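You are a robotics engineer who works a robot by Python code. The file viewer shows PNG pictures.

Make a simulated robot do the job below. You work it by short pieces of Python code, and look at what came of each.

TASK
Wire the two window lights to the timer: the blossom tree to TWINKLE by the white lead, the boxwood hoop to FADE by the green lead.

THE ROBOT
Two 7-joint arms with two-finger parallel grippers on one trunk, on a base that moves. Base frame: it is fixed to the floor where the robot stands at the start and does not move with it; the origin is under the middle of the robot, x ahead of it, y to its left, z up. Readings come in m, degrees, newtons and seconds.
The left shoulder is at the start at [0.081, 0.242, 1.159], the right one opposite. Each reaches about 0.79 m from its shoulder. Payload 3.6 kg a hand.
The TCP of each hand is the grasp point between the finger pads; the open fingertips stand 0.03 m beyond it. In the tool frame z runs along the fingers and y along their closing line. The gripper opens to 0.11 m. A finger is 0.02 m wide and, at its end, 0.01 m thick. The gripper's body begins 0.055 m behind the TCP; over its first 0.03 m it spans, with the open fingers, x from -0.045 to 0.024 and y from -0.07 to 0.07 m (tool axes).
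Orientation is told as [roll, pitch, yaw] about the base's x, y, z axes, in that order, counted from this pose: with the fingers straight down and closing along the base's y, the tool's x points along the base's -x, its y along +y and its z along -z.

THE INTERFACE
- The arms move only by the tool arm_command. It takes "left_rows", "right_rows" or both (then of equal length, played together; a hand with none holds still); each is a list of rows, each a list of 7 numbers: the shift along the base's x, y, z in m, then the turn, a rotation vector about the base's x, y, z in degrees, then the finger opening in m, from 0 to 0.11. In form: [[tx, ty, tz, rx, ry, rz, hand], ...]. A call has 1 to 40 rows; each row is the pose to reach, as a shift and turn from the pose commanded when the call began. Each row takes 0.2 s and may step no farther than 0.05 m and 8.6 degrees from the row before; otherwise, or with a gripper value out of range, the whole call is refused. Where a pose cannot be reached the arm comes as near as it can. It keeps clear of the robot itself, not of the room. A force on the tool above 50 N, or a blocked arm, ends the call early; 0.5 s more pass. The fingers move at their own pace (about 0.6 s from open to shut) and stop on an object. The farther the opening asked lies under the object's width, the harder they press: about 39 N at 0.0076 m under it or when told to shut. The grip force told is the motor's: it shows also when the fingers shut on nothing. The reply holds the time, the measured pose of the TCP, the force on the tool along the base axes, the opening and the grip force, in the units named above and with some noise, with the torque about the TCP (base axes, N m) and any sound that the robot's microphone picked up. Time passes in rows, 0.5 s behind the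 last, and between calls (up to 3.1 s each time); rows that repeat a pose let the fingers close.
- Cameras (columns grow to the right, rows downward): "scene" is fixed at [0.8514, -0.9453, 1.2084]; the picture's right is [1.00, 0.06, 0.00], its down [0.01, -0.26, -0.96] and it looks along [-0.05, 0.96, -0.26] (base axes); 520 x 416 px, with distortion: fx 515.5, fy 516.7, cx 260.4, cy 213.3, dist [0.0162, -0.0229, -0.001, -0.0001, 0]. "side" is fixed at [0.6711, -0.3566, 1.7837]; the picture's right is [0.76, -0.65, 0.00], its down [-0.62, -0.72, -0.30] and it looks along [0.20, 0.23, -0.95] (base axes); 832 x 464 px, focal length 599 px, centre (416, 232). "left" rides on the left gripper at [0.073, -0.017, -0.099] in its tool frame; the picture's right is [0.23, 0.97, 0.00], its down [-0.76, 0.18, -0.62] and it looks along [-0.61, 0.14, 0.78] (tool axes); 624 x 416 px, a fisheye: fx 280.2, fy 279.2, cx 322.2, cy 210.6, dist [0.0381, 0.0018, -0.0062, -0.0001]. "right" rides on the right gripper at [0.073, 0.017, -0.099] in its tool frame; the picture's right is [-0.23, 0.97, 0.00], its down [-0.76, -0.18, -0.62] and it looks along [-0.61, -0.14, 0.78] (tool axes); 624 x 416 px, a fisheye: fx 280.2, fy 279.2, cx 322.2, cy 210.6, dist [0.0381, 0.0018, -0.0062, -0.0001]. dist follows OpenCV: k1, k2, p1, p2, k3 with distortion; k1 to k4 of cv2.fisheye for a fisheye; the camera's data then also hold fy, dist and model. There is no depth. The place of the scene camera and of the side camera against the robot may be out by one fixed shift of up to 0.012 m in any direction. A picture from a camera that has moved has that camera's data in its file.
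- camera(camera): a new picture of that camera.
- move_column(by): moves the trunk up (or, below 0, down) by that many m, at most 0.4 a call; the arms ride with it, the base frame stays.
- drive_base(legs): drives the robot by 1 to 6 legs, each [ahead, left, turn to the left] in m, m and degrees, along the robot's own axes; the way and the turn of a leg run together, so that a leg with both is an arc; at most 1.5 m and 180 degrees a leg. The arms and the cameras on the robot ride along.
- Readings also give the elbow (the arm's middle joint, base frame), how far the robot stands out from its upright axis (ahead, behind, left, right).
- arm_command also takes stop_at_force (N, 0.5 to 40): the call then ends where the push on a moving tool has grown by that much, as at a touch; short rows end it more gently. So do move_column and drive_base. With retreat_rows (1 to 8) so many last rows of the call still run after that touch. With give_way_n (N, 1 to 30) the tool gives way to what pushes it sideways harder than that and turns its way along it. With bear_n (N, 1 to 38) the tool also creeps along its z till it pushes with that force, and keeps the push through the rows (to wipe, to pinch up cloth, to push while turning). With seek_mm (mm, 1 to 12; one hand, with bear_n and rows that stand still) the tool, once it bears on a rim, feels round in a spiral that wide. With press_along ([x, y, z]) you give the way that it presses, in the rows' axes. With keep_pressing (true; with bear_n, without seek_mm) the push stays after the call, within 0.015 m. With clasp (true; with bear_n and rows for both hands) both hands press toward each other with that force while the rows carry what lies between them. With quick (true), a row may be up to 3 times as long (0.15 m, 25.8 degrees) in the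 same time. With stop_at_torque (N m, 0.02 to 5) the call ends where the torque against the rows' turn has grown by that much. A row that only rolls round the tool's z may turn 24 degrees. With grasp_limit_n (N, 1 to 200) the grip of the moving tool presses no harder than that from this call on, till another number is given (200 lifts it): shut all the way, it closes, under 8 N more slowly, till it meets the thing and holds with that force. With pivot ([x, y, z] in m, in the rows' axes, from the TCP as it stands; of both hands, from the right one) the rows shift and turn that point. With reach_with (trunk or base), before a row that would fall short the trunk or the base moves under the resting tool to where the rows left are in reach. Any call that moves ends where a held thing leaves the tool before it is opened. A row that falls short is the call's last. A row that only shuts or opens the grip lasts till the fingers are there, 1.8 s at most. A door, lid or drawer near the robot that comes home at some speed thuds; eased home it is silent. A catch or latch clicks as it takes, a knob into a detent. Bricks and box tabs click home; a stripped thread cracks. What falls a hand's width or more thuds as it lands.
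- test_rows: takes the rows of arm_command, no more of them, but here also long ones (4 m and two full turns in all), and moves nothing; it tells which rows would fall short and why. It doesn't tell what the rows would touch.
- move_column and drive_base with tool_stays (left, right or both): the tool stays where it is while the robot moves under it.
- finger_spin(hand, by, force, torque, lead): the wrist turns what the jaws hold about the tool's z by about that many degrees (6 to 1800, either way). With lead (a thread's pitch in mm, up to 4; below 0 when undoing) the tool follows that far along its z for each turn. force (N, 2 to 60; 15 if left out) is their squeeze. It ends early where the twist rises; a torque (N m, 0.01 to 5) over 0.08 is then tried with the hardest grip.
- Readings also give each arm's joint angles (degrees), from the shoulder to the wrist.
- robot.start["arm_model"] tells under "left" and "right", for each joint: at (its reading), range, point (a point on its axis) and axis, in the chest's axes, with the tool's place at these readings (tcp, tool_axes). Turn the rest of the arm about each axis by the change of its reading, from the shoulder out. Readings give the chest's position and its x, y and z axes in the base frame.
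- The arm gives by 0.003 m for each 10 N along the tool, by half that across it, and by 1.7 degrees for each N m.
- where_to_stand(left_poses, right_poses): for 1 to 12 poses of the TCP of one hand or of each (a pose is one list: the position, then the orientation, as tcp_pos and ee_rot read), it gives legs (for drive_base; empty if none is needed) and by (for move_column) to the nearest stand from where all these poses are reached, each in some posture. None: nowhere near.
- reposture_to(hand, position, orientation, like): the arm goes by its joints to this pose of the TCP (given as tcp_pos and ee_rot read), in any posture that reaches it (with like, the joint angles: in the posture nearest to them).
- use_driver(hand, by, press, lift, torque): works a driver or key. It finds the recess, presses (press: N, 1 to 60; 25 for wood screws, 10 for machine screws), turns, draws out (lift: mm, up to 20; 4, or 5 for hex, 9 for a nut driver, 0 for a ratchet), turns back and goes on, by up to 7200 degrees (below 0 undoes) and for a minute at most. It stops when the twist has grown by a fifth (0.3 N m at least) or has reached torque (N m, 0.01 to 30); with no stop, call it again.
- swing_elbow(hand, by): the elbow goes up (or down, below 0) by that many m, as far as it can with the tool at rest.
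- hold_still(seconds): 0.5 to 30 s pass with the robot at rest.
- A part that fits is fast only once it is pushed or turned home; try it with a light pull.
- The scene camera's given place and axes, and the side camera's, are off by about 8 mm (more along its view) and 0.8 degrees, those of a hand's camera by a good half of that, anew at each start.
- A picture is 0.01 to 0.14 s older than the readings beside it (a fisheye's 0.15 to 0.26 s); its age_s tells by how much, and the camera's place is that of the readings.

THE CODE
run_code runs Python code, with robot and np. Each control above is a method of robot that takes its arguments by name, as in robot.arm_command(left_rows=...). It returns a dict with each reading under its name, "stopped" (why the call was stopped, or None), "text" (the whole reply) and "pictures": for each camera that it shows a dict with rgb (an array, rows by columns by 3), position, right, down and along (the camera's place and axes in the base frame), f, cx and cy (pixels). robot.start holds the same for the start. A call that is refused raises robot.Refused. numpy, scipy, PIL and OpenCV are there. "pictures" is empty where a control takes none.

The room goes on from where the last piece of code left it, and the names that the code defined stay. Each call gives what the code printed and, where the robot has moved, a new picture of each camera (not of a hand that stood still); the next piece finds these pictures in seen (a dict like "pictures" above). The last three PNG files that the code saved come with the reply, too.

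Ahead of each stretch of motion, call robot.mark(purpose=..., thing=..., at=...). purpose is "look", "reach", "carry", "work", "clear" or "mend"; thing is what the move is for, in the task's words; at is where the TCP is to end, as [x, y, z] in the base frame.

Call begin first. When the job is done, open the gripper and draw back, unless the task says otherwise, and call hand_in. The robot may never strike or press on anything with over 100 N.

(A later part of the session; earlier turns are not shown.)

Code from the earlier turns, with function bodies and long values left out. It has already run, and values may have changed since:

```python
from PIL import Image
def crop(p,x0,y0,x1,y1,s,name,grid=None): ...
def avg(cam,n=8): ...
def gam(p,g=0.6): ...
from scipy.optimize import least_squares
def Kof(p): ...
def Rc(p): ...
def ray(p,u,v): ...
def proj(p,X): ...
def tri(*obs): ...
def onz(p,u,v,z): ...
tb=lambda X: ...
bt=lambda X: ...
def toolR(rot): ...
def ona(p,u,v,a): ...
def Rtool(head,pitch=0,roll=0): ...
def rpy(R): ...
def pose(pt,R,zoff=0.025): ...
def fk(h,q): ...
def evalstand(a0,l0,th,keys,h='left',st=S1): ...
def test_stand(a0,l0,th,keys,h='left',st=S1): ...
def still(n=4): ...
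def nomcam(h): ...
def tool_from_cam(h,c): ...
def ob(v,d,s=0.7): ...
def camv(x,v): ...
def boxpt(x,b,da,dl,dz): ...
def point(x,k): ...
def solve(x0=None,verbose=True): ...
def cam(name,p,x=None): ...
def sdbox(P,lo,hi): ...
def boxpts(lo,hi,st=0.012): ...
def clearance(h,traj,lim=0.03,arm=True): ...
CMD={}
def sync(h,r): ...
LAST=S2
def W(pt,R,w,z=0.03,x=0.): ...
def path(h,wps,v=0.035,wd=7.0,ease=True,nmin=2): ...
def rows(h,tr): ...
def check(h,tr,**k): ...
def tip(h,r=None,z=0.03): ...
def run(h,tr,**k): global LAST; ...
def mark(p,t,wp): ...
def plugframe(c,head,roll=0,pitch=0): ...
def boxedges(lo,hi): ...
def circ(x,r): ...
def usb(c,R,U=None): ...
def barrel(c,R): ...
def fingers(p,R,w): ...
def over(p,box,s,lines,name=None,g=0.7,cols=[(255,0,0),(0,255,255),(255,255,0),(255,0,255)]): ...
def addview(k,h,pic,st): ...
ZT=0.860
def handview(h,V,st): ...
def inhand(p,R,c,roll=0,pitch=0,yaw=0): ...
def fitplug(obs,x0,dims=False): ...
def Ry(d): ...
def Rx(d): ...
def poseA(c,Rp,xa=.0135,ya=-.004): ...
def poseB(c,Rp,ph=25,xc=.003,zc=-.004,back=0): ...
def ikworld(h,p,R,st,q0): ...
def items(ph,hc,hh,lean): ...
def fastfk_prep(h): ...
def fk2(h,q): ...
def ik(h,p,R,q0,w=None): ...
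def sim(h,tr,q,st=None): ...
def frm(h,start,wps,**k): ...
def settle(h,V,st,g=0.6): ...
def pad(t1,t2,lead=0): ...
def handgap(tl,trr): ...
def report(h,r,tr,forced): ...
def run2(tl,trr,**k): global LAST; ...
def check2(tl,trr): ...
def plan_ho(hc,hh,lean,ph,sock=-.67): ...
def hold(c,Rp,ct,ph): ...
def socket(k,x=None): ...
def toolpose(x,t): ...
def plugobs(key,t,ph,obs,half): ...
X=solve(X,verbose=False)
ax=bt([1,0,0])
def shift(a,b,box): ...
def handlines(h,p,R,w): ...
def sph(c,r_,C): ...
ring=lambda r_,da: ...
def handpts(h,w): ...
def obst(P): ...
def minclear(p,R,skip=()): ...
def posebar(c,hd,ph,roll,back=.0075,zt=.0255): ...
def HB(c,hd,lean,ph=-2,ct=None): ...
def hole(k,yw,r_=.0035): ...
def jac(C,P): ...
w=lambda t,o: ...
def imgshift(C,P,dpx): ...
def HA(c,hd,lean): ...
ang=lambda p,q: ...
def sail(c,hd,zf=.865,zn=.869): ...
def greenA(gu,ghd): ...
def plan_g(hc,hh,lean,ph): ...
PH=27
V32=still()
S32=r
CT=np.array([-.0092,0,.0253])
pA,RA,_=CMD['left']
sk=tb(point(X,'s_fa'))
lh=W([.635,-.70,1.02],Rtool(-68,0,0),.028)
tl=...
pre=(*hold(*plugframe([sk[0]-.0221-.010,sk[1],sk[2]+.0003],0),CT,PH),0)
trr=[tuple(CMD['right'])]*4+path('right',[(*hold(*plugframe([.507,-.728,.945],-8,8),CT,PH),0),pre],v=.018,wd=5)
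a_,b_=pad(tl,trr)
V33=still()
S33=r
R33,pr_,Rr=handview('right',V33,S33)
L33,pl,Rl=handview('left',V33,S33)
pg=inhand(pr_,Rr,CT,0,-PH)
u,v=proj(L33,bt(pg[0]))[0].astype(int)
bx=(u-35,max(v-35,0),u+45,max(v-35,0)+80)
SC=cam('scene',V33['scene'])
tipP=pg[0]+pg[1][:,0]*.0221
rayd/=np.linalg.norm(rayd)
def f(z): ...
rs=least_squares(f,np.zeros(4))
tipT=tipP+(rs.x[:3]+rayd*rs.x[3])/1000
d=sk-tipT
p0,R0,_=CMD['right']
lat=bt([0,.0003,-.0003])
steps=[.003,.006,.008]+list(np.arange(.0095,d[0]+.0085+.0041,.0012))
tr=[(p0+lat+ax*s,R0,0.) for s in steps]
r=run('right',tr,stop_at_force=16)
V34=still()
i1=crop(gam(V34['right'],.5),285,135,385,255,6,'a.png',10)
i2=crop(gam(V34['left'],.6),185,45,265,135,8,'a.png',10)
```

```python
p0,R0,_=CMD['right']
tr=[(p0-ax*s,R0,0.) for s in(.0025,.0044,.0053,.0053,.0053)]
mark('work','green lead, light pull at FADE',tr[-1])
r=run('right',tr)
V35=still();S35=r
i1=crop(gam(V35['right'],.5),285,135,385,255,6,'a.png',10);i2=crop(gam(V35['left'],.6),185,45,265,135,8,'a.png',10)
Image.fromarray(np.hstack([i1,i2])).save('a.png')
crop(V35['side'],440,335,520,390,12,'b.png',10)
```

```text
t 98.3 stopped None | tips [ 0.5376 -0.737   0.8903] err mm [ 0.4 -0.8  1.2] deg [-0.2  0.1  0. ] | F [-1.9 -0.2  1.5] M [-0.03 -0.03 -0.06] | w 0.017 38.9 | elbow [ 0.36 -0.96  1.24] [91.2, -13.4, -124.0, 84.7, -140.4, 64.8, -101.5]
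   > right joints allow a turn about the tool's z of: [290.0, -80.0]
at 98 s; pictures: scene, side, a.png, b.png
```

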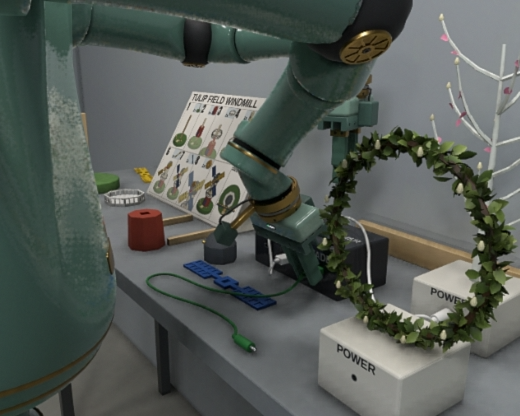

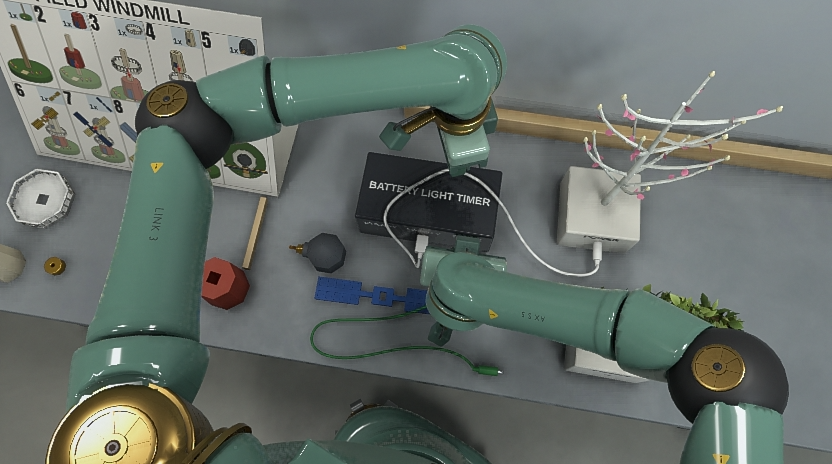

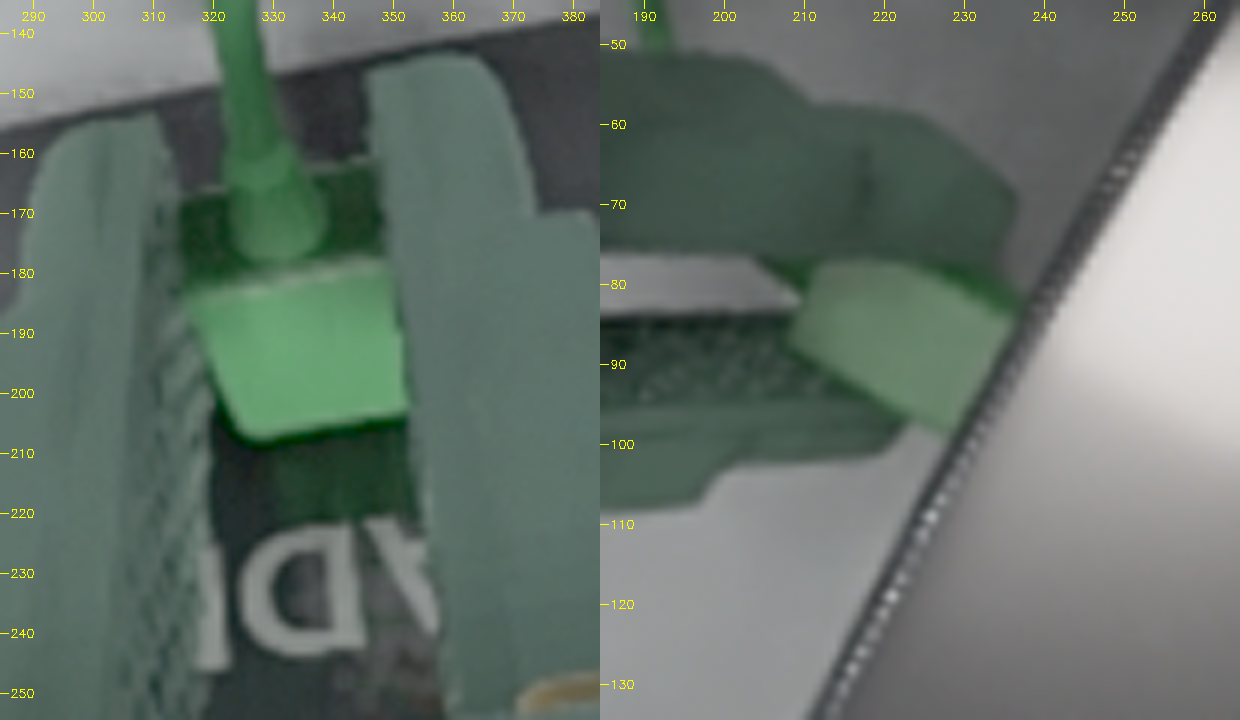

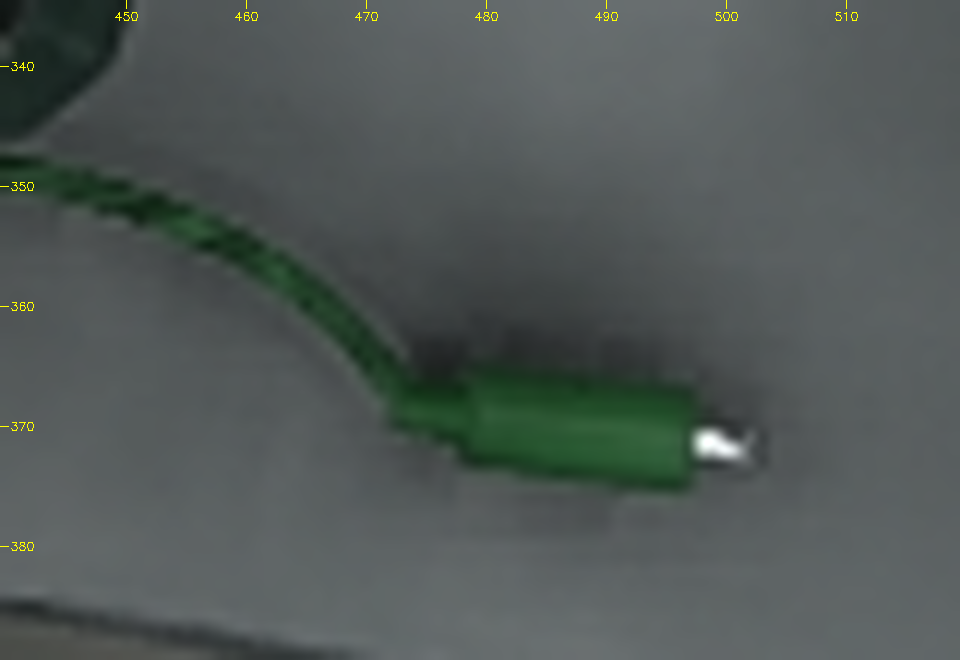

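```python
p0,R0,_=CMD['right']
tr=[(p0-ax*s,R0,0.) for s in(.002,.002,.002)]
mark('work','green lead, light pull at FADE',tr[-1])
r=run('right',tr)
V36=still();S36=r
i1=crop(gam(V36['right'],.5),285,135,385,255,6,'a.png',10);i2=crop(gam(V36['left'],.6),185,45,265,135,8,'a.png',10)
Image.fromarray(np.hstack([i1,i2])).save('a.png')
gb=np.array([.3755,-.7968,ZT+.006]);bhd=-87.6;PB=10
pG,RG=posebar(gb,bhd,PB,3,back=.0065,zt=.0268)
preR=(pG-RG[:,2]*.035,RG,.026)
p0,R0,_=CMD['right'];p0=p0+ax*.0013;st=(p0,R0,.030)
trA=[(p0,R0,0.),st]+frm('right',st,[(p0-R0[:,2]*.04,R0,.03),W([.44,-.765,.955],Rtool(-35,15,3),.028),W([.385,-.785,.93],Rtool(-76,11,3),.026),preR],v=.028)
check('right',trA)
skh=tb(point(X,'s_hp'));yh=X['hp'][2];print(skh,yh)
CBR=np.array([-.0065,0,.0258])
def HBR(c,hd,lean=0): 
    R=Rtool(hd,PB,lean);return (bt(c)-R@CBR,R,0.)
g_=(pG,RG,.024)
t2=frm('right',preR,[g_])+frm('right',g_,[HBR([.365,-.81,.895],-75,2),HBR([.345,-.89,.905],-35),HBR([.355,skh[1],.90],yh),HBR([.382,skh[1],.8985],yh)],v=.03)
print(robot.test_rows(right_rows=rows('right',trA+t2))['text']);clearance('right',trA+t2)
```

```text
t 99.0 stopped None | tips [ 0.5377 -0.737   0.8903] err mm [ 2.4 -0.8  1.1] deg [-0.2 -0.1  0. ] | F [ 3.8 -0.2  0.9] M [-0.01 -0.11 -0.02] | w 0.017 39.1 | elbow [ 0.36 -0.96  1.24] [91.2, -13.4, -124.1, 84.9, -140.8, 64.9, -101.0]
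   > right joints allow a turn about the tool's z of: [290.0, -80.0]
19 rows; every row is in reach
model joints [  84.   -2. -113.  107. -141.   99.  -29.] elbow [ 0.34 -1.02  1.21]
clearance {('finger', 'table'): (0.0246, 1), ('finger', 'timer'): (0.0125, 0), ('forearm', 'hoop'): (0.0243, 0)}
[ 0.3934 -0.9623  0.8986] -0.7601831496353916
every row is in reach
model joints [ 105.   26. -140.  123. -137.   54. -105.] elbow [ 0.27 -1.16  1.31]
clearance {('finger', 'table'): (-0.0, 20), ('finger', 'timer'): (0.0125, 0), ('forearm', 'hoop'): (0.0243, 0), ('finger', 'hoopbase'): (0.0072, 37)}
at 99 s; pictures: scene, side, a.png
```

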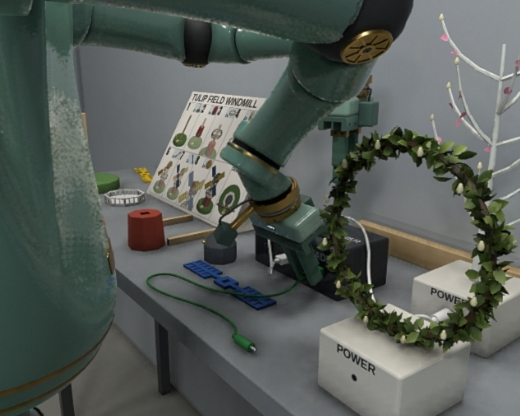

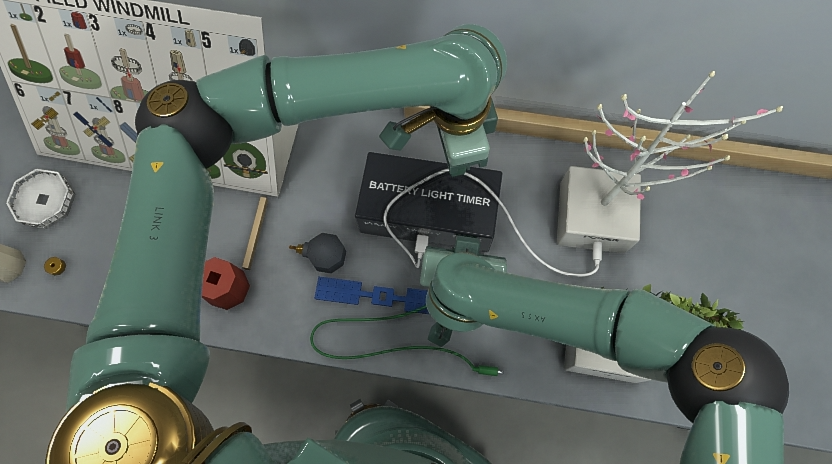

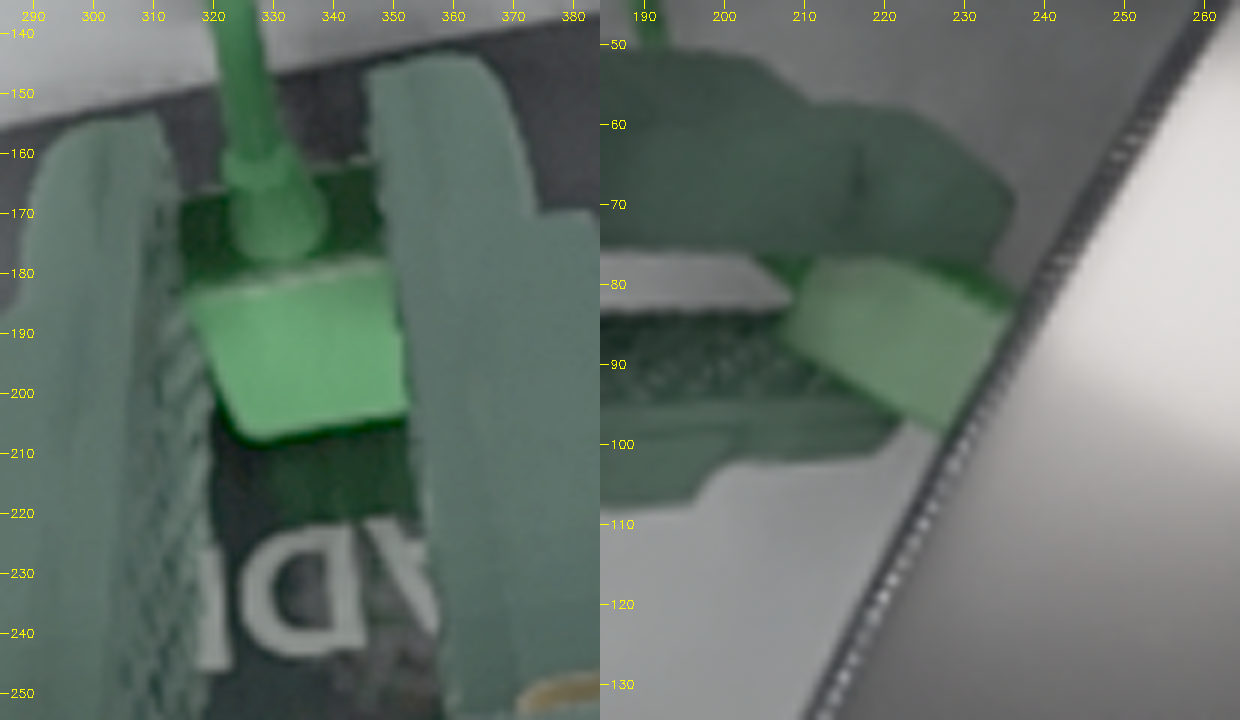

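```python
pG,RG=posebar(gb,bhd,PB,0,back=.0065,zt=.0258);preR=(pG-RG[:,2]*.035,RG,.026)
trA=[(p0,R0,0.),st]+frm('right',st,[(p0-R0[:,2]*.04,R0,.03),W([.44,-.765,.955],Rtool(-35,15,2),.028),W([.385,-.785,.93],Rtool(-76,11,1),.026),preR],v=.028)
clearance('right',trA+frm('right',preR,[(pG,RG,.024)]))
mark('reach','green lead, round plug',preR)
r=run('right',trA)
V37=still();S37=r
R37,pr_,Rr=handview('right',V37,S37)
over(R37,(270,90,390,200),8,[barrel(*plugframe(gb,bhd)),fingers(pr_,Rr,.026)],'a.png')
```

```text
model joints [  80.   -2. -115.  101. -139.   95.  -33.] elbow [ 0.34 -1.02  1.19]
clearance {('finger', 'table'): (0.0001, 21), ('finger', 'timer'): (0.0125, 0), ('forearm', 'hoop'): (0.0243, 0)}
t 103.5 stopped None | tips [ 0.3767 -0.7851  0.8991] err mm [ 1.7 -0.   2.7] deg [-0.2 -0.   0.3] | F [-0.9  0.6 -0.4] M [-0.02  0.02  0.  ] | w 0.026 0.1 | elbow [ 0.35 -1.01  1.22] [84.7, -3.0, -113.1, 104.0, -135.8, 97.4, -32.1]
   > right joints allow a turn about the tool's z of: [220.0, -150.0]
at 103 s; pictures: scene, right, side, a.png
```

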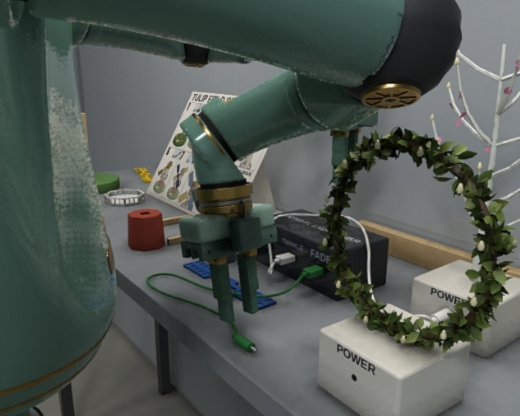

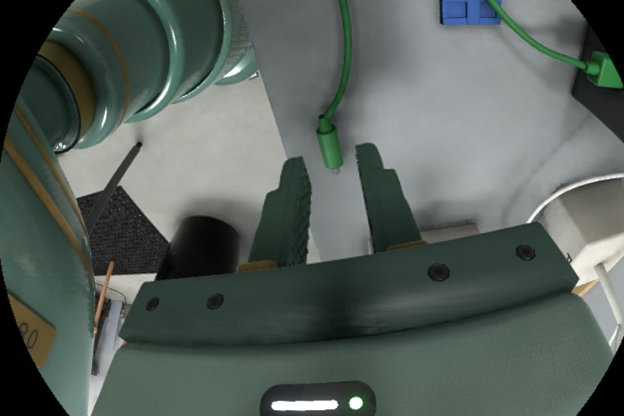

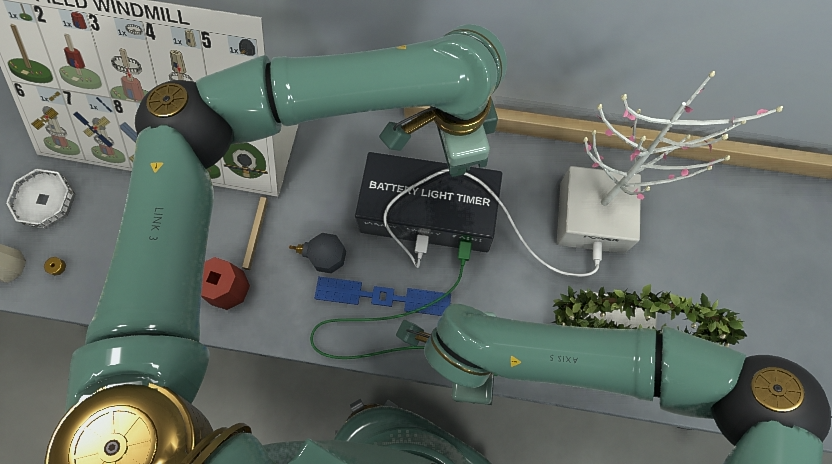

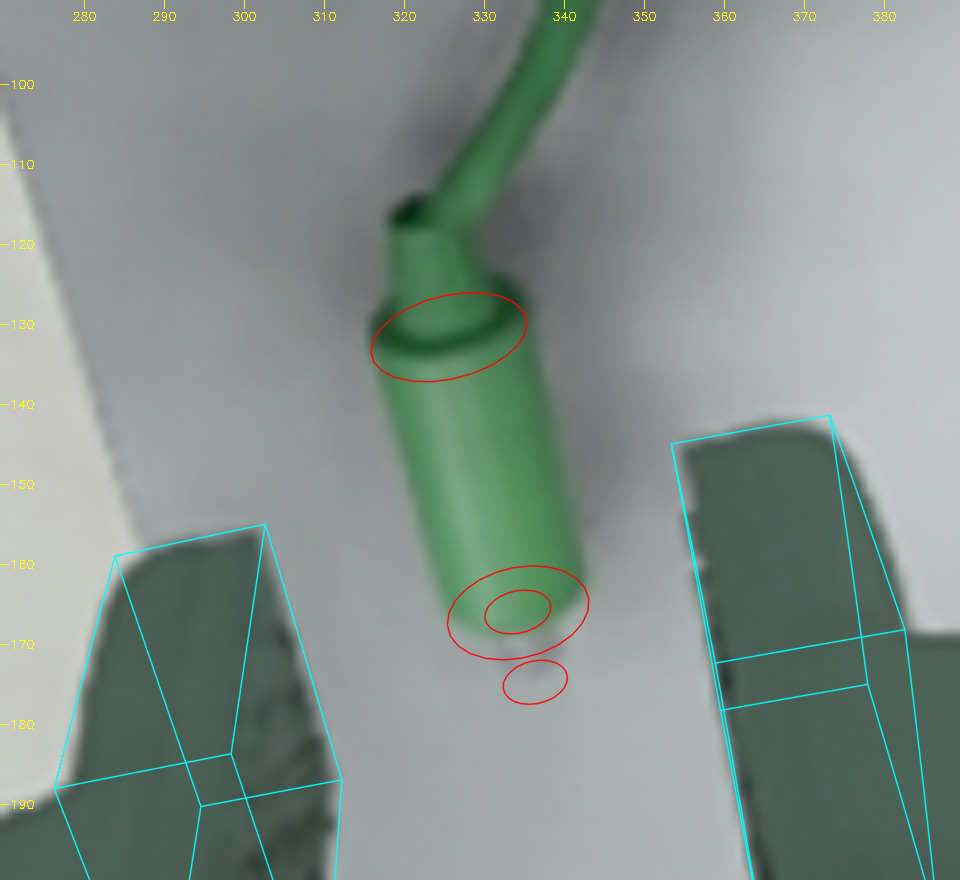

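```python
over(cam('scene',V37['scene']),(205,285,275,360),12,[barrel(*plugframe(gb,bhd)),fingers(pr_,Rr,.026)],'a.png')
print(tb(pr_+Rr[:,2]*.03),tb(CMD['right'][0]+CMD['right'][1][:,2]*.03))
```

```text
[ 0.3766 -0.7845  0.8985] [ 0.375  -0.785   0.8963]
at 103 s; pictures: a.png
```

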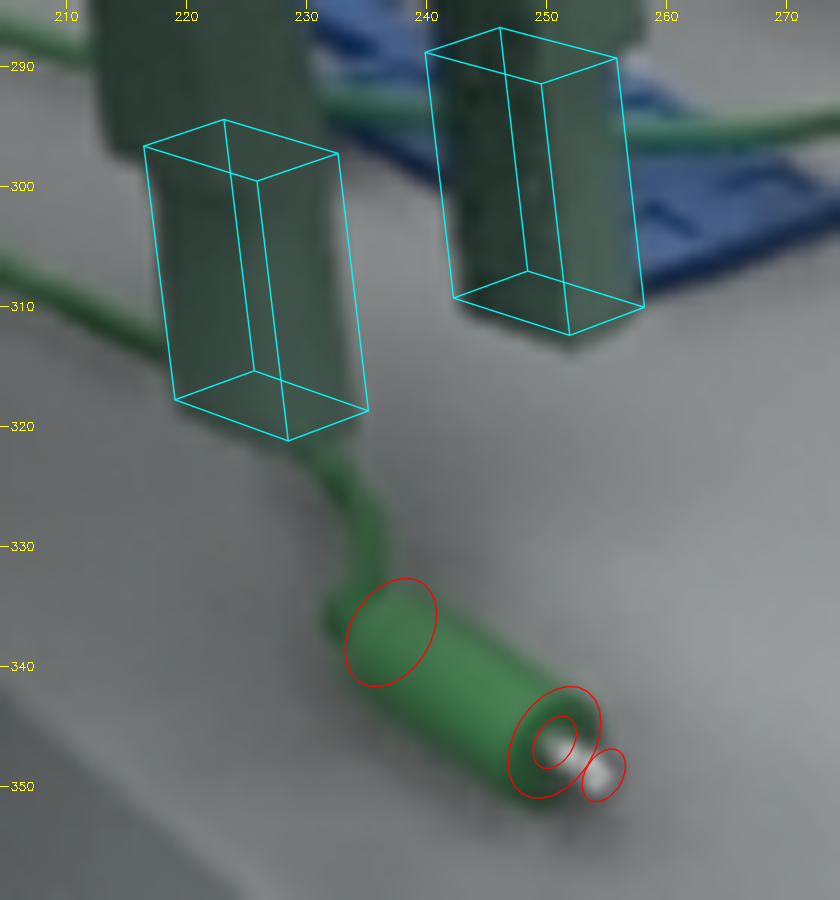

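```python
p0,R0,_=CMD['right'];pT=p0+bt([-.0008,-.004,-.0351])
tr=path('right',[(pT-R0[:,2]*.018,R0,.023),(pT,R0,.023)],v=.016)+[(pT,R0,.023),(pT,R0,0.)]
mark('reach','green lead, round plug',tr[-1])
r=run('right',tr)
V38=still();S38=r
R38,pr_,Rr=handview('right',V38,S38)
CBR=np.array([-.0068,0,.0257])
i1=over(R38,(290,125,380,225),7,[barrel(*inhand(pr_,Rr,CBR,0,-PB))]);i2=over(cam('scene',V38['scene']),(210,305,280,375),10,[barrel(*inhand(pr_,Rr,CBR,0,-PB)),fingers(pr_,Rr,.0115)])
Image.fromarray(np.hstack([i1,i2])).save('a.png')
print(inhand(pr_,Rr,CBR,0,-PB))
```

```text
t 105.2 stopped None | tips [ 0.3754 -0.7871  0.8618] err mm [1.2 1.9 0.5] deg [-0.2 -0.   0.4] | F [-0.4 -0.   0.2] M [0.01 0.   0.01] | w 0.0115 38.4 | elbow [ 0.34 -1.01  1.19] [80.1, -3.0, -115.5, 100.4, -139.1, 95.1, -32.4]
   > right joints allow a turn about the tool's z of: [220.0, -160.0]
(array([ 0.3761, -0.7927,  0.8679]), array([[ 0.0476,  0.9989, -0.0005],
       [-0.9989,  0.0476,  0.0026],
       [ 0.0026,  0.0004,  1.    ]]))
at 105 s; pictures: scene, right, side, a.png
```

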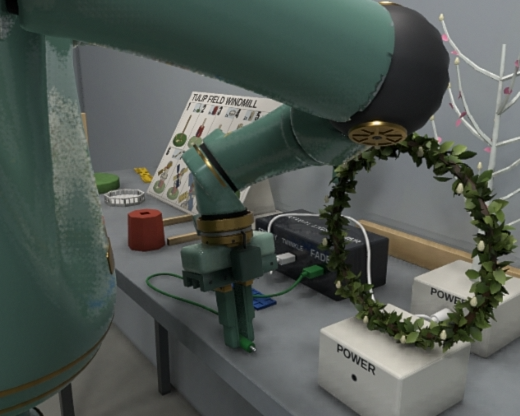

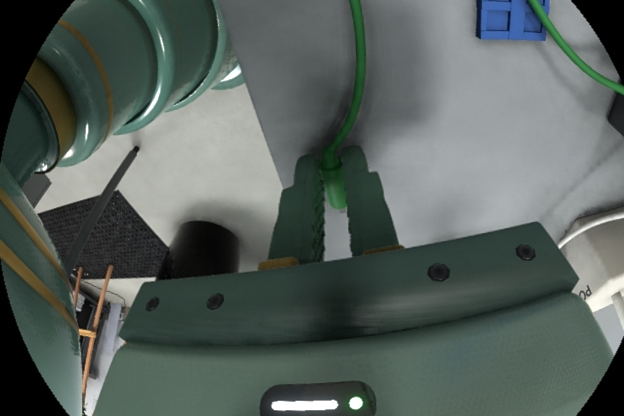

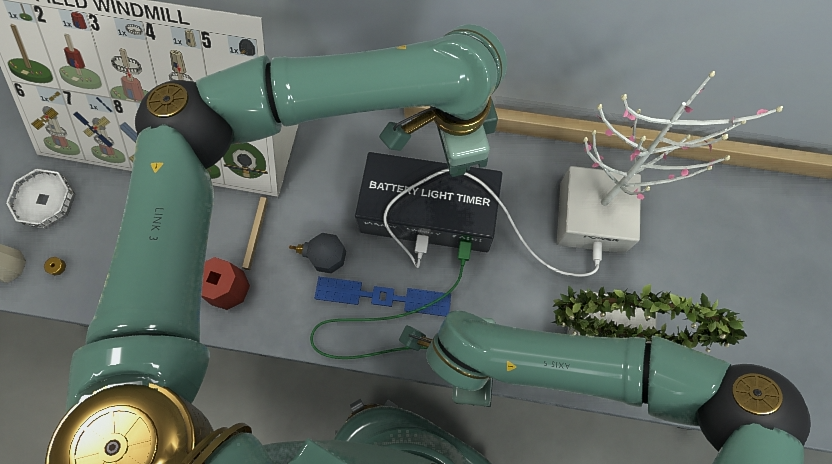

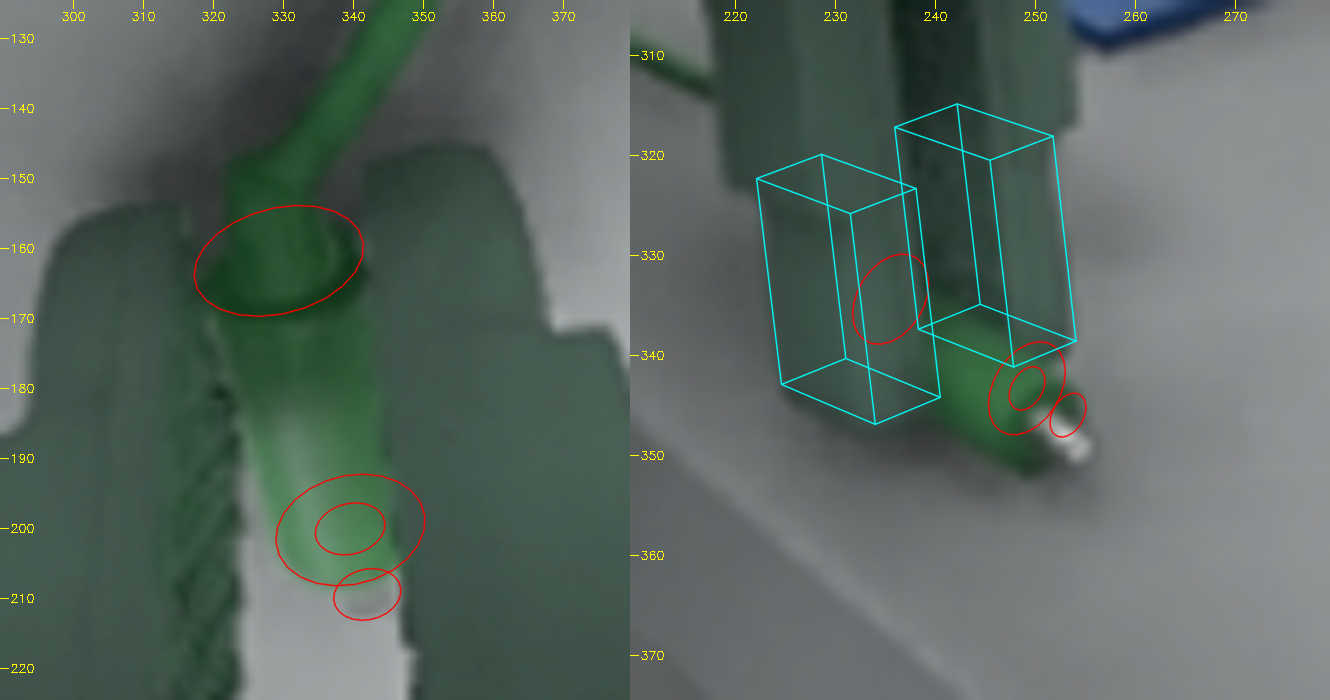

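```python
CBR=np.array([-.0087,0,.0275])
settle('right',V38,S38,g=.3)
pre=HBR([skh[0]-.0219-.010,skh[1]+.0045,skh[2]+.0008],yh)
tr=path('right',[HBR([.369,-.812,.892],-76,1),HBR([.355,-.885,.908],-38),pre],v=.026,wd=7)
check('right',tr)
mark('carry','green lead, round plug to the boxwood hoop',pre)
r=run('right',tr)
V39=still();S39=r
R39,pr_,Rr=handview('right',V39,S39)
pg=inhand(pr_,Rr,CBR,0,-PB);print(pg[0],pg[1][:,0])
i1=over(R39,(300,145,370,245),8,[barrel(*pg),hole('s_hp',yh)]);i2=crop(gam(V39['right'],.7),300,145,370,245,8,'a.png',10)
Image.fromarray(np.hstack([i1,i2])).save('a.png')
i1=over(cam('scene',V39['scene']),(305,345,375,405),10,[barrel(*pg),hole('s_hp',yh)]);i2=crop(V39['scene'],305,345,375,405,10,'b.png',10)
Image.fromarray(np.hstack([i1,i2])).save('b.png')
```

```text
offset mm [1.6 2.3 1.2] deg [-0.15 -0.03  0.33]
14 rows; every row is in reach
model joints [ 105.   27. -140.  128. -142.   57. -102.] elbow [ 0.27 -1.16  1.31]
clearance {('finger', 'table'): (0.0103, 0)}
t 108.5 stopped None | tips [ 0.3553 -0.9573  0.8988] err mm [1.9 0.3 3.4] deg [ 0.1 -0.1  0.1] | F [-0.7 -0.4 -0.4] M [ 0.03 -0.03 -0.01] | w 0.0116 39.2 | elbow [ 0.26 -1.18  1.3 ] [102.6, 29.7, -136.4, 128.5, -142.7, 61.5, -105.9]
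   > right joints allow a turn about the tool's z of: [320.0, -80.0]
[ 0.3632 -0.9575  0.9032] [ 0.9999 -0.0121  0.0007]
at 108 s; pictures: scene, right, side, a.png, b.png
```

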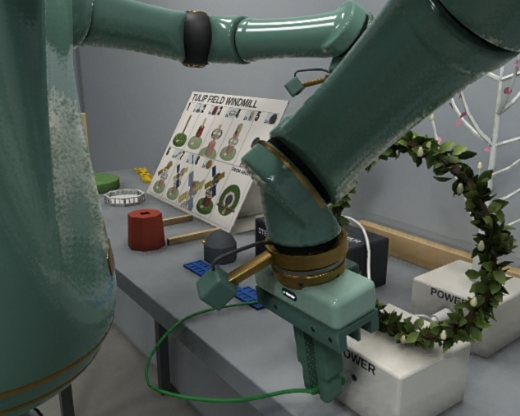

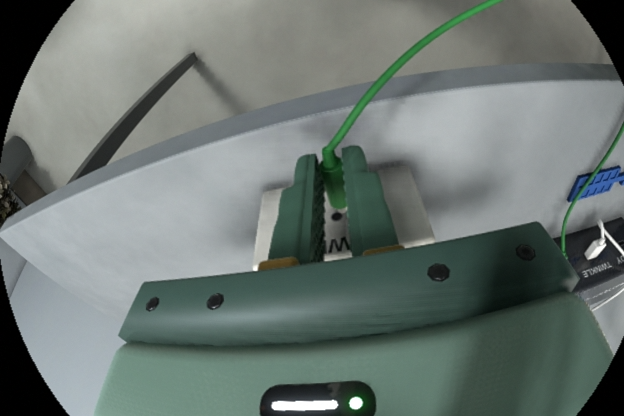

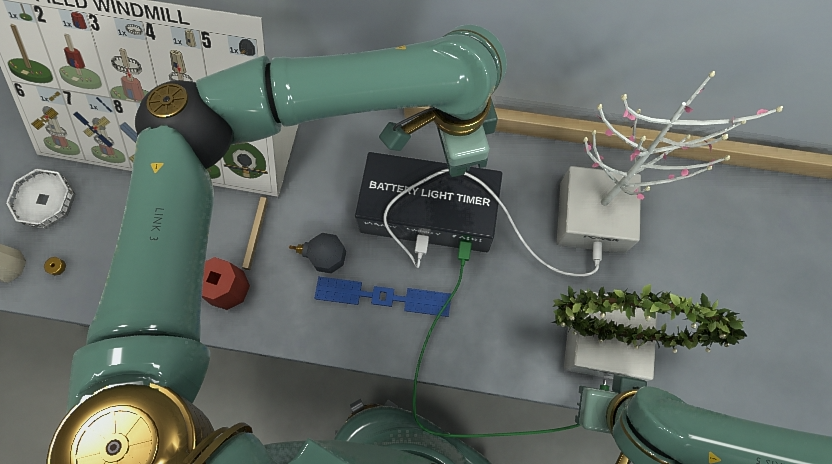

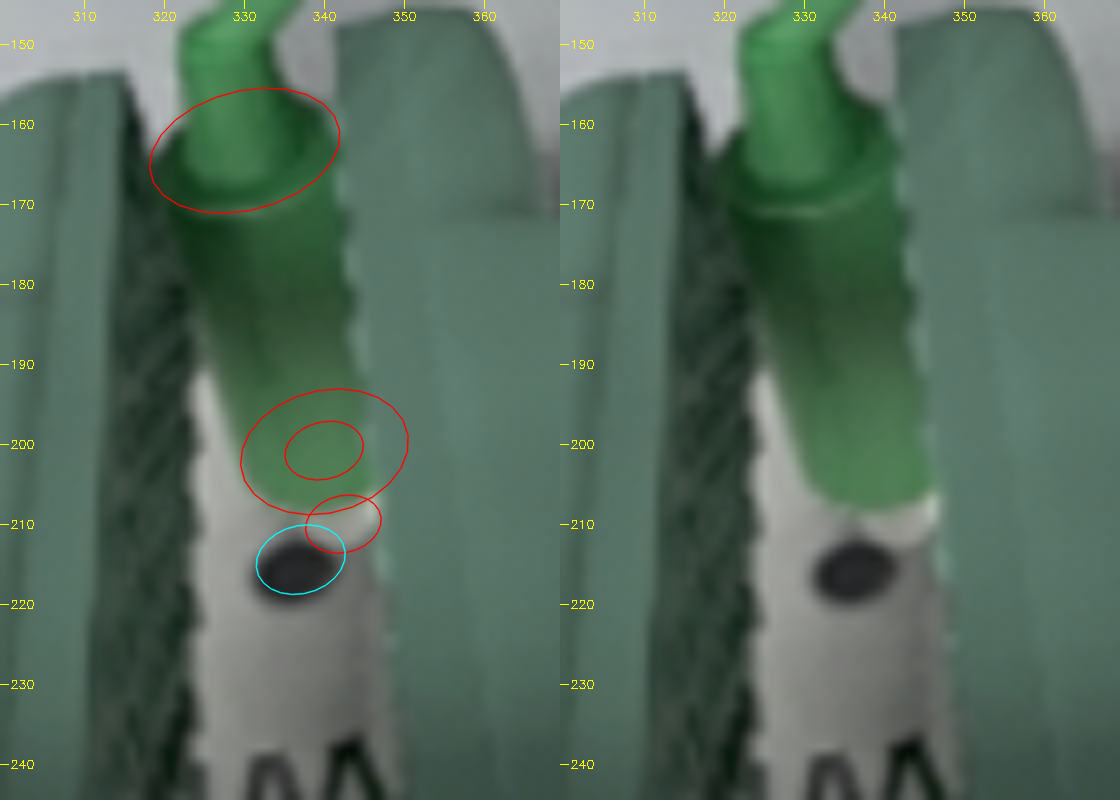

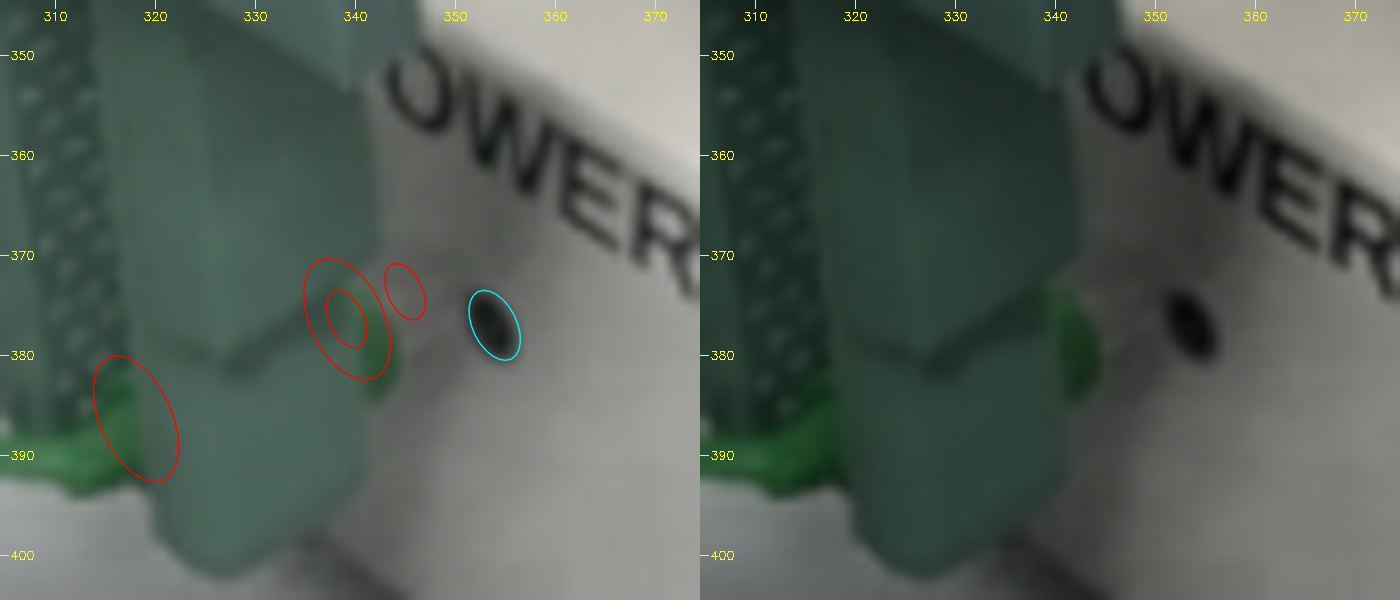

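```python
SC=cam('scene',V39['scene']);SD=cam('side',V39['side'])
axp=np.array([np.cos(np.radians(yh)),np.sin(np.radians(yh)),0])
tipP=pg[0]+pg[1][:,0]*.0219;rayd=pg[0]-tb(R39['position']);rayd/=np.linalg.norm(rayd)
def f(z):
    d,t=z[:3],z[3];dp=d+rayd*t
    return np.r_[(-jac(R39,skh)@d-[-.9,1.8])/.4,(jac(SC,tipP)@dp-[1.2,1.9])/.5,d/1.8,t/1.2]
rs=least_squares(f,np.zeros(4));print(rs.x,rs.fun.round(1),np.sqrt(np.diag(np.linalg.inv(rs.jac.T@rs.jac))))
dp=(rs.x[:3]+rayd*rs.x[3])/1000;tipT=tipP+dp;d=skh-tipT;gap=d@axp;lat=d-axp*gap;print('gap',gap,'lateral',lat)
i1=over(SD,(585,360,630,400),14,[barrel(pg[0]+dp,pg[1]),hole('s_hp',yh)]);i2=crop(gam(V39['side'],.7),585,360,630,400,14,'a.png',10)
Image.fromarray(np.hstack([i1,i2])).save('a.png')
```

```text
[ 1.2107  0.431  -2.3126  0.9523] [ 0.2 -0.2 -0.6 -0.1  0.7  0.2 -1.3  0.8] [0.8315 0.2494 0.7505 1.0053]
gap 0.0065297812477388625 lateral [-0.0001 -0.0048 -0.0016]
at 108 s; pictures: a.png
```

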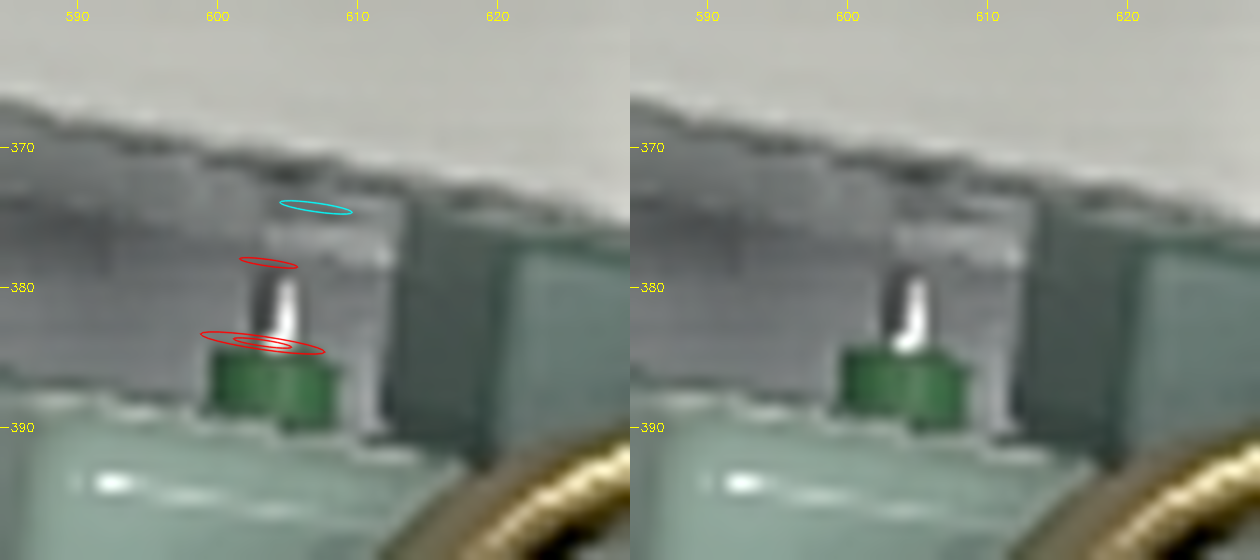

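```python
p0,R0,_=CMD['right'];axb=bt(axp);latb=bt(lat)
tr=[(p0+latb*.6+axb*.0005,R0,0.),(p0+latb+axb*.002,R0,0.)]+[(p0+latb+axb*s,R0,0.) for s in np.arange(.0035,gap+.008+.0061,.0011)]
mark('work','green lead, round plug into the boxwood hoop',tr[-1])
r=run('right',tr,stop_at_force=16)
V40=still();S40=r
print('hoop',shift(V39['side'],V40['side'],(660,285,750,355)))
i1=crop(gam(V40['right'],.7),300,145,370,245,7,'a.png',10);i2=crop(V40['scene'],305,340,375,410,10,'a.png',10)
Image.fromarray(np.hstack([i1,i2])).save('a.png')
```

```text
t 112.5 stopped None | tips [ 0.3682 -0.9622  0.8965] err mm [-5.   0.3  2.8] deg [0.2 0.2 0.3] | F [-7.4  2.7  3.8] M [0.05 0.08 0.11] | w 0.0115 38.5 | elbow [ 0.25 -1.18  1.28] [99.4, 31.5, -132.5, 124.4, -140.0, 62.5, -113.0]
   > right joints allow a turn about the tool's z of: [320.0, -70.0]
   > heard: snap
hoop (array([ 0.11, -0.1 ], dtype=float32), 0.997)
at 113 s; pictures: scene, right, side, a.png
```

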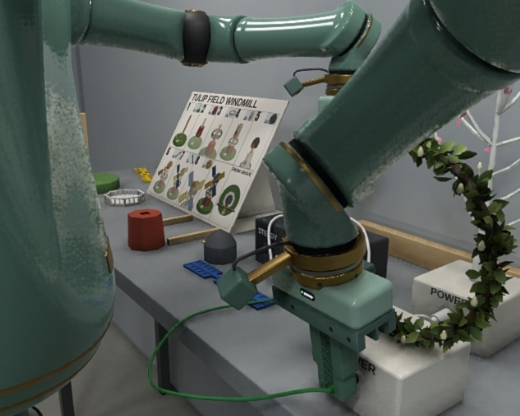

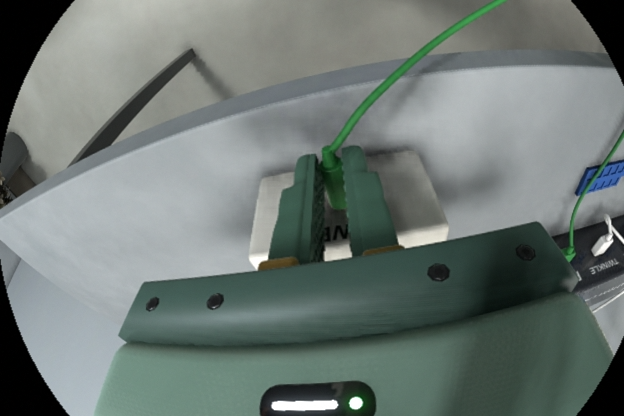

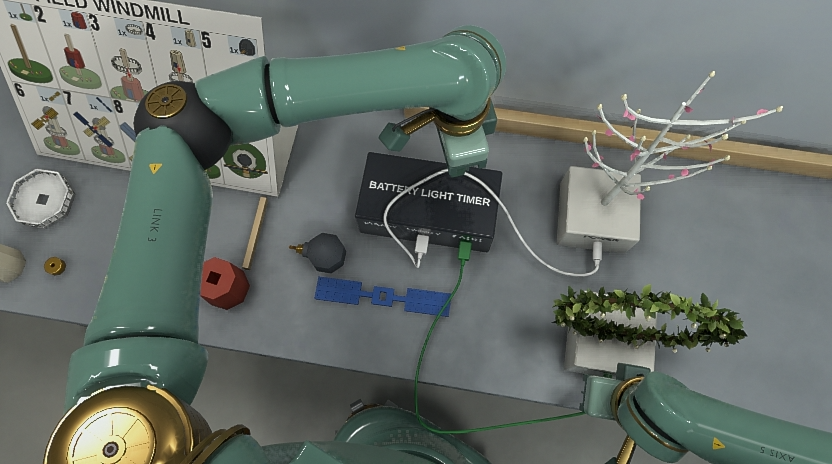

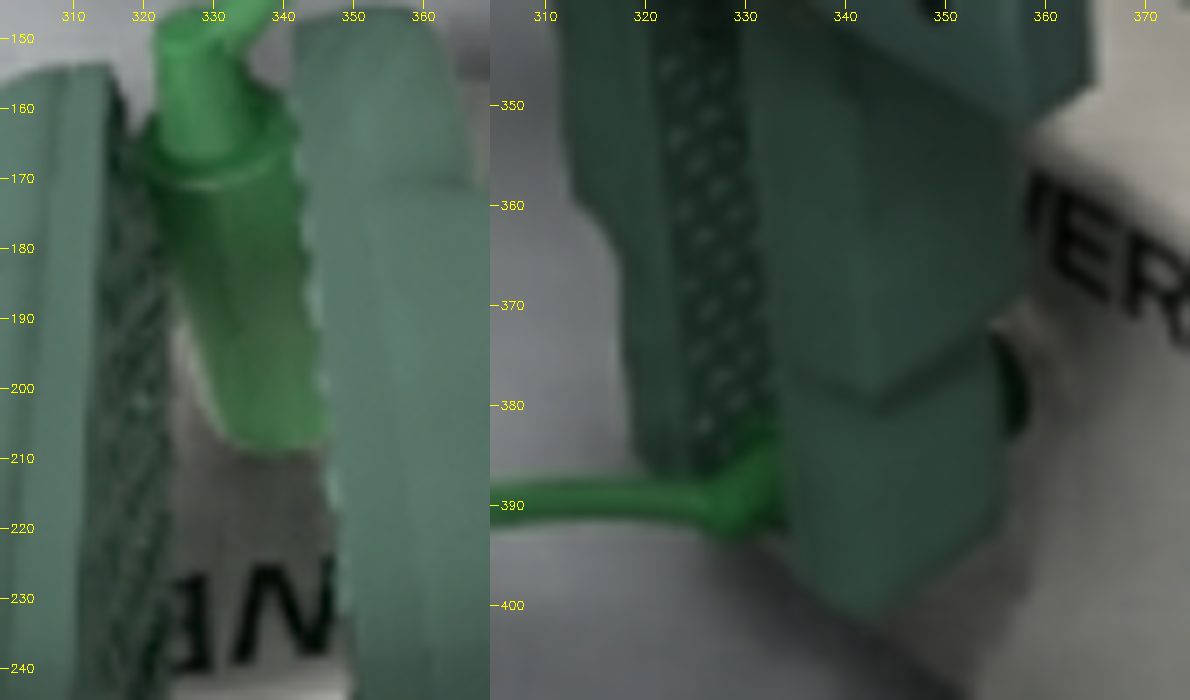

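```python
p0,R0,_=CMD['right']
print(tb(np.array(LAST['right_tcp_pos'])-p0)*1000, tb(LAST['right_wrist_force']))
tr=[(p0-axb*s,R0,0.) for s in (.003,.0055,.0072,.0072,.0072)]
mark('work','green lead round plug in the boxwood hoop: light pull',tr[-1])
r=run('right',tr)
```

```text
[-5.0108  0.314   2.7714] [-7.3901  2.727   3.8   ]
t 113.6 stopped None | tips [ 0.3681 -0.9623  0.8963] err mm [1.8 0.2 2.5] deg [ 0.2 -0.5  0.5] | F [ 6.9  2.4 -0.3] M [ 0.08 -0.16  0.07] | w 0.0115 39.3 | elbow [ 0.25 -1.18  1.28] [99.3, 31.8, -132.7, 125.2, -141.7, 62.9, -112.1]
   > right joints allow a turn about the tool's z of: [320.0, -70.0]
at 114 s; pictures: scene, side
```

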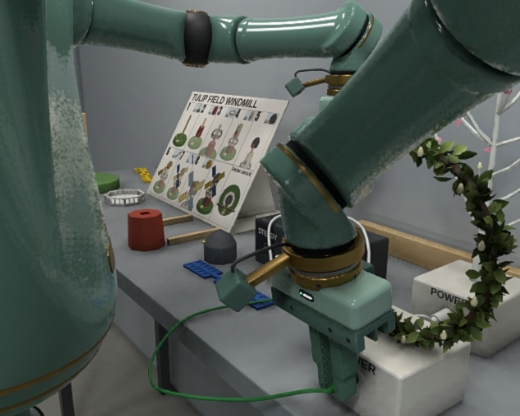

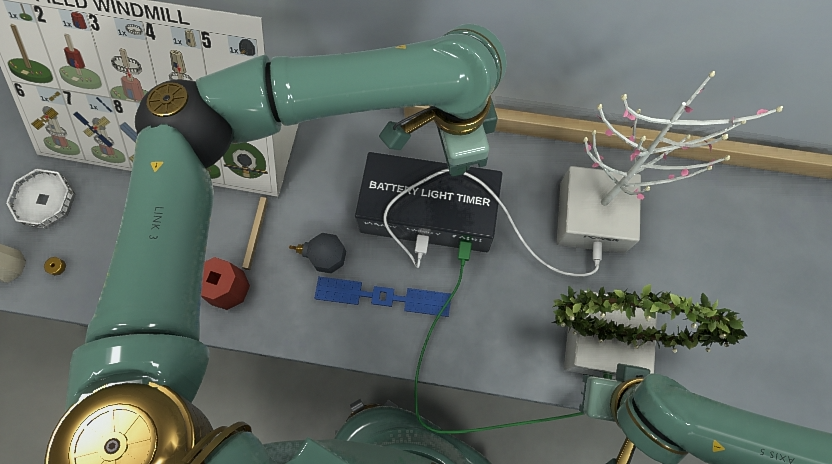

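```python
p1,R1,_=CMD['right']
pr=p1+axb*.0018
rel=[(pr,R1,0.),(pr,R1,.028)]
zt=R1[:,2]
wps=[(pr-zt*.045,R1,.028),W([.325,-.975,1.03],Rtool(-10,8,0),.03),W([.33,-.98,1.10],Rtool(-15,8,0),.03)]
ret=frm('right',rel[-1],wps)
check('right',rel+ret)
for t in ret: print(tb(t[0]+t[1][:,2]*.03).round(3))
pl,Rl,wl=CMD['left']
print(tb(pl), tb(Rl[:,2]), tb(Rl[:,0]))
lw=[(pl+bt([-.04,0.02,.07])-bt([0,0,0]),Rl,.028)]
tl=path('left',lw)
check('left',tl)
```

```text
10 rows; every row is in reach
model joints [ 131.   45. -120.  141. -107.   81. -120.] elbow [ 0.16 -1.21  1.41]
clearance {('finger', 'hoopbase'): (0.0156, 0)}
[ 0.365 -0.962  0.911]
[ 0.359 -0.963  0.942]
[ 0.346 -0.967  0.972]
[ 0.332 -0.972  1.001]
[ 0.325 -0.975  1.032]
[ 0.326 -0.976  1.063]
[ 0.328 -0.978  1.087]
[ 0.33 -0.98  1.1 ]
[ 0.635 -0.7    1.05 ] [ 0. -0. -1.] [-0.3746  0.9272 -0.    ]
4 rows; every row is in reach
model joints [  94.   44.  -85.  104.  131. -117.   53.] elbow [ 0.52 -0.4   1.28]
clearance {}
at 114 s; pictures: scene, side
```

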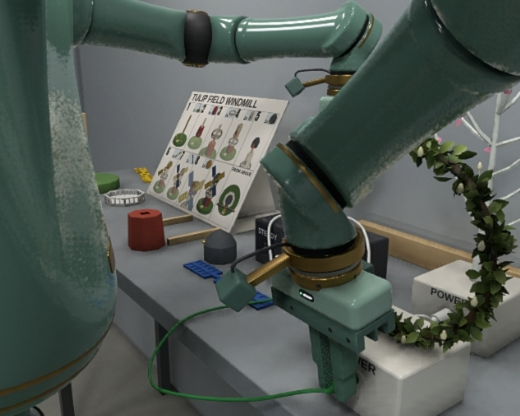

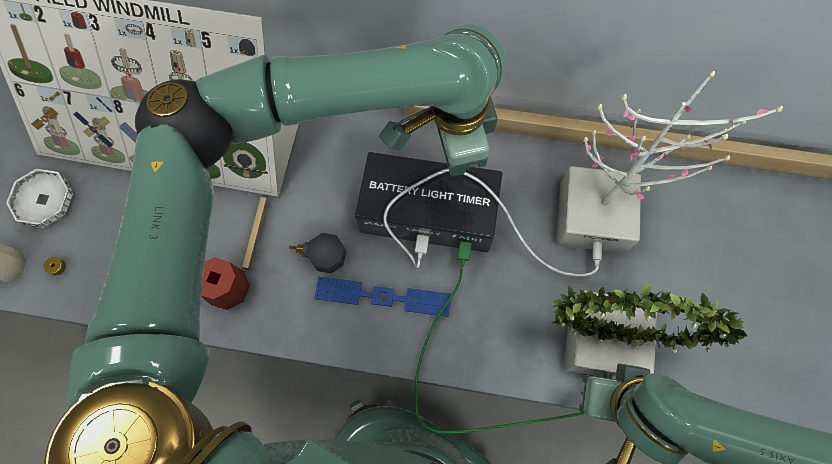

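```python
trr=rel+ret
tl=[tuple(CMD['left'])]*2+path('left',lw,nmin=8)
mark('clear','green lead round plug in the boxwood hoop',trr[-1])
r=run2(tl,trr)
```

```text
t 116.4 stopped None
left tips [ 0.5948 -0.6804  1.0886] err mm [-0.1 -0.2 -1.4] deg [-0.5  0.1  0.3] | F [ 0.5 -1.1 -0.5] M [0.01 0.   0.  ] | w 0.027 0.0 | elbow [ 0.52 -0.4   1.28] [94.4, 44.3, -84.9, 104.1, 130.3, -116.2, 52.4]
right tips [ 0.3301 -0.9814  1.0989] err mm [ 0.2 -1.4 -1.1] deg [-0.   0.2  0.5] | F [-0.1  0.6  0.3] M [-0.02 -0.01  0.02] | w 0.0297 0.1 | elbow [ 0.16 -1.21  1.41] [130.4, 45.2, -119.3, 140.7, -106.9, 81.7, -121.0]
   > left joints allow a turn about the tool's z of: [250.0, -150.0]
   > right joints allow a turn about the tool's z of: [330.0, -50.0]
at 116 s; pictures: scene, right, left, side
```

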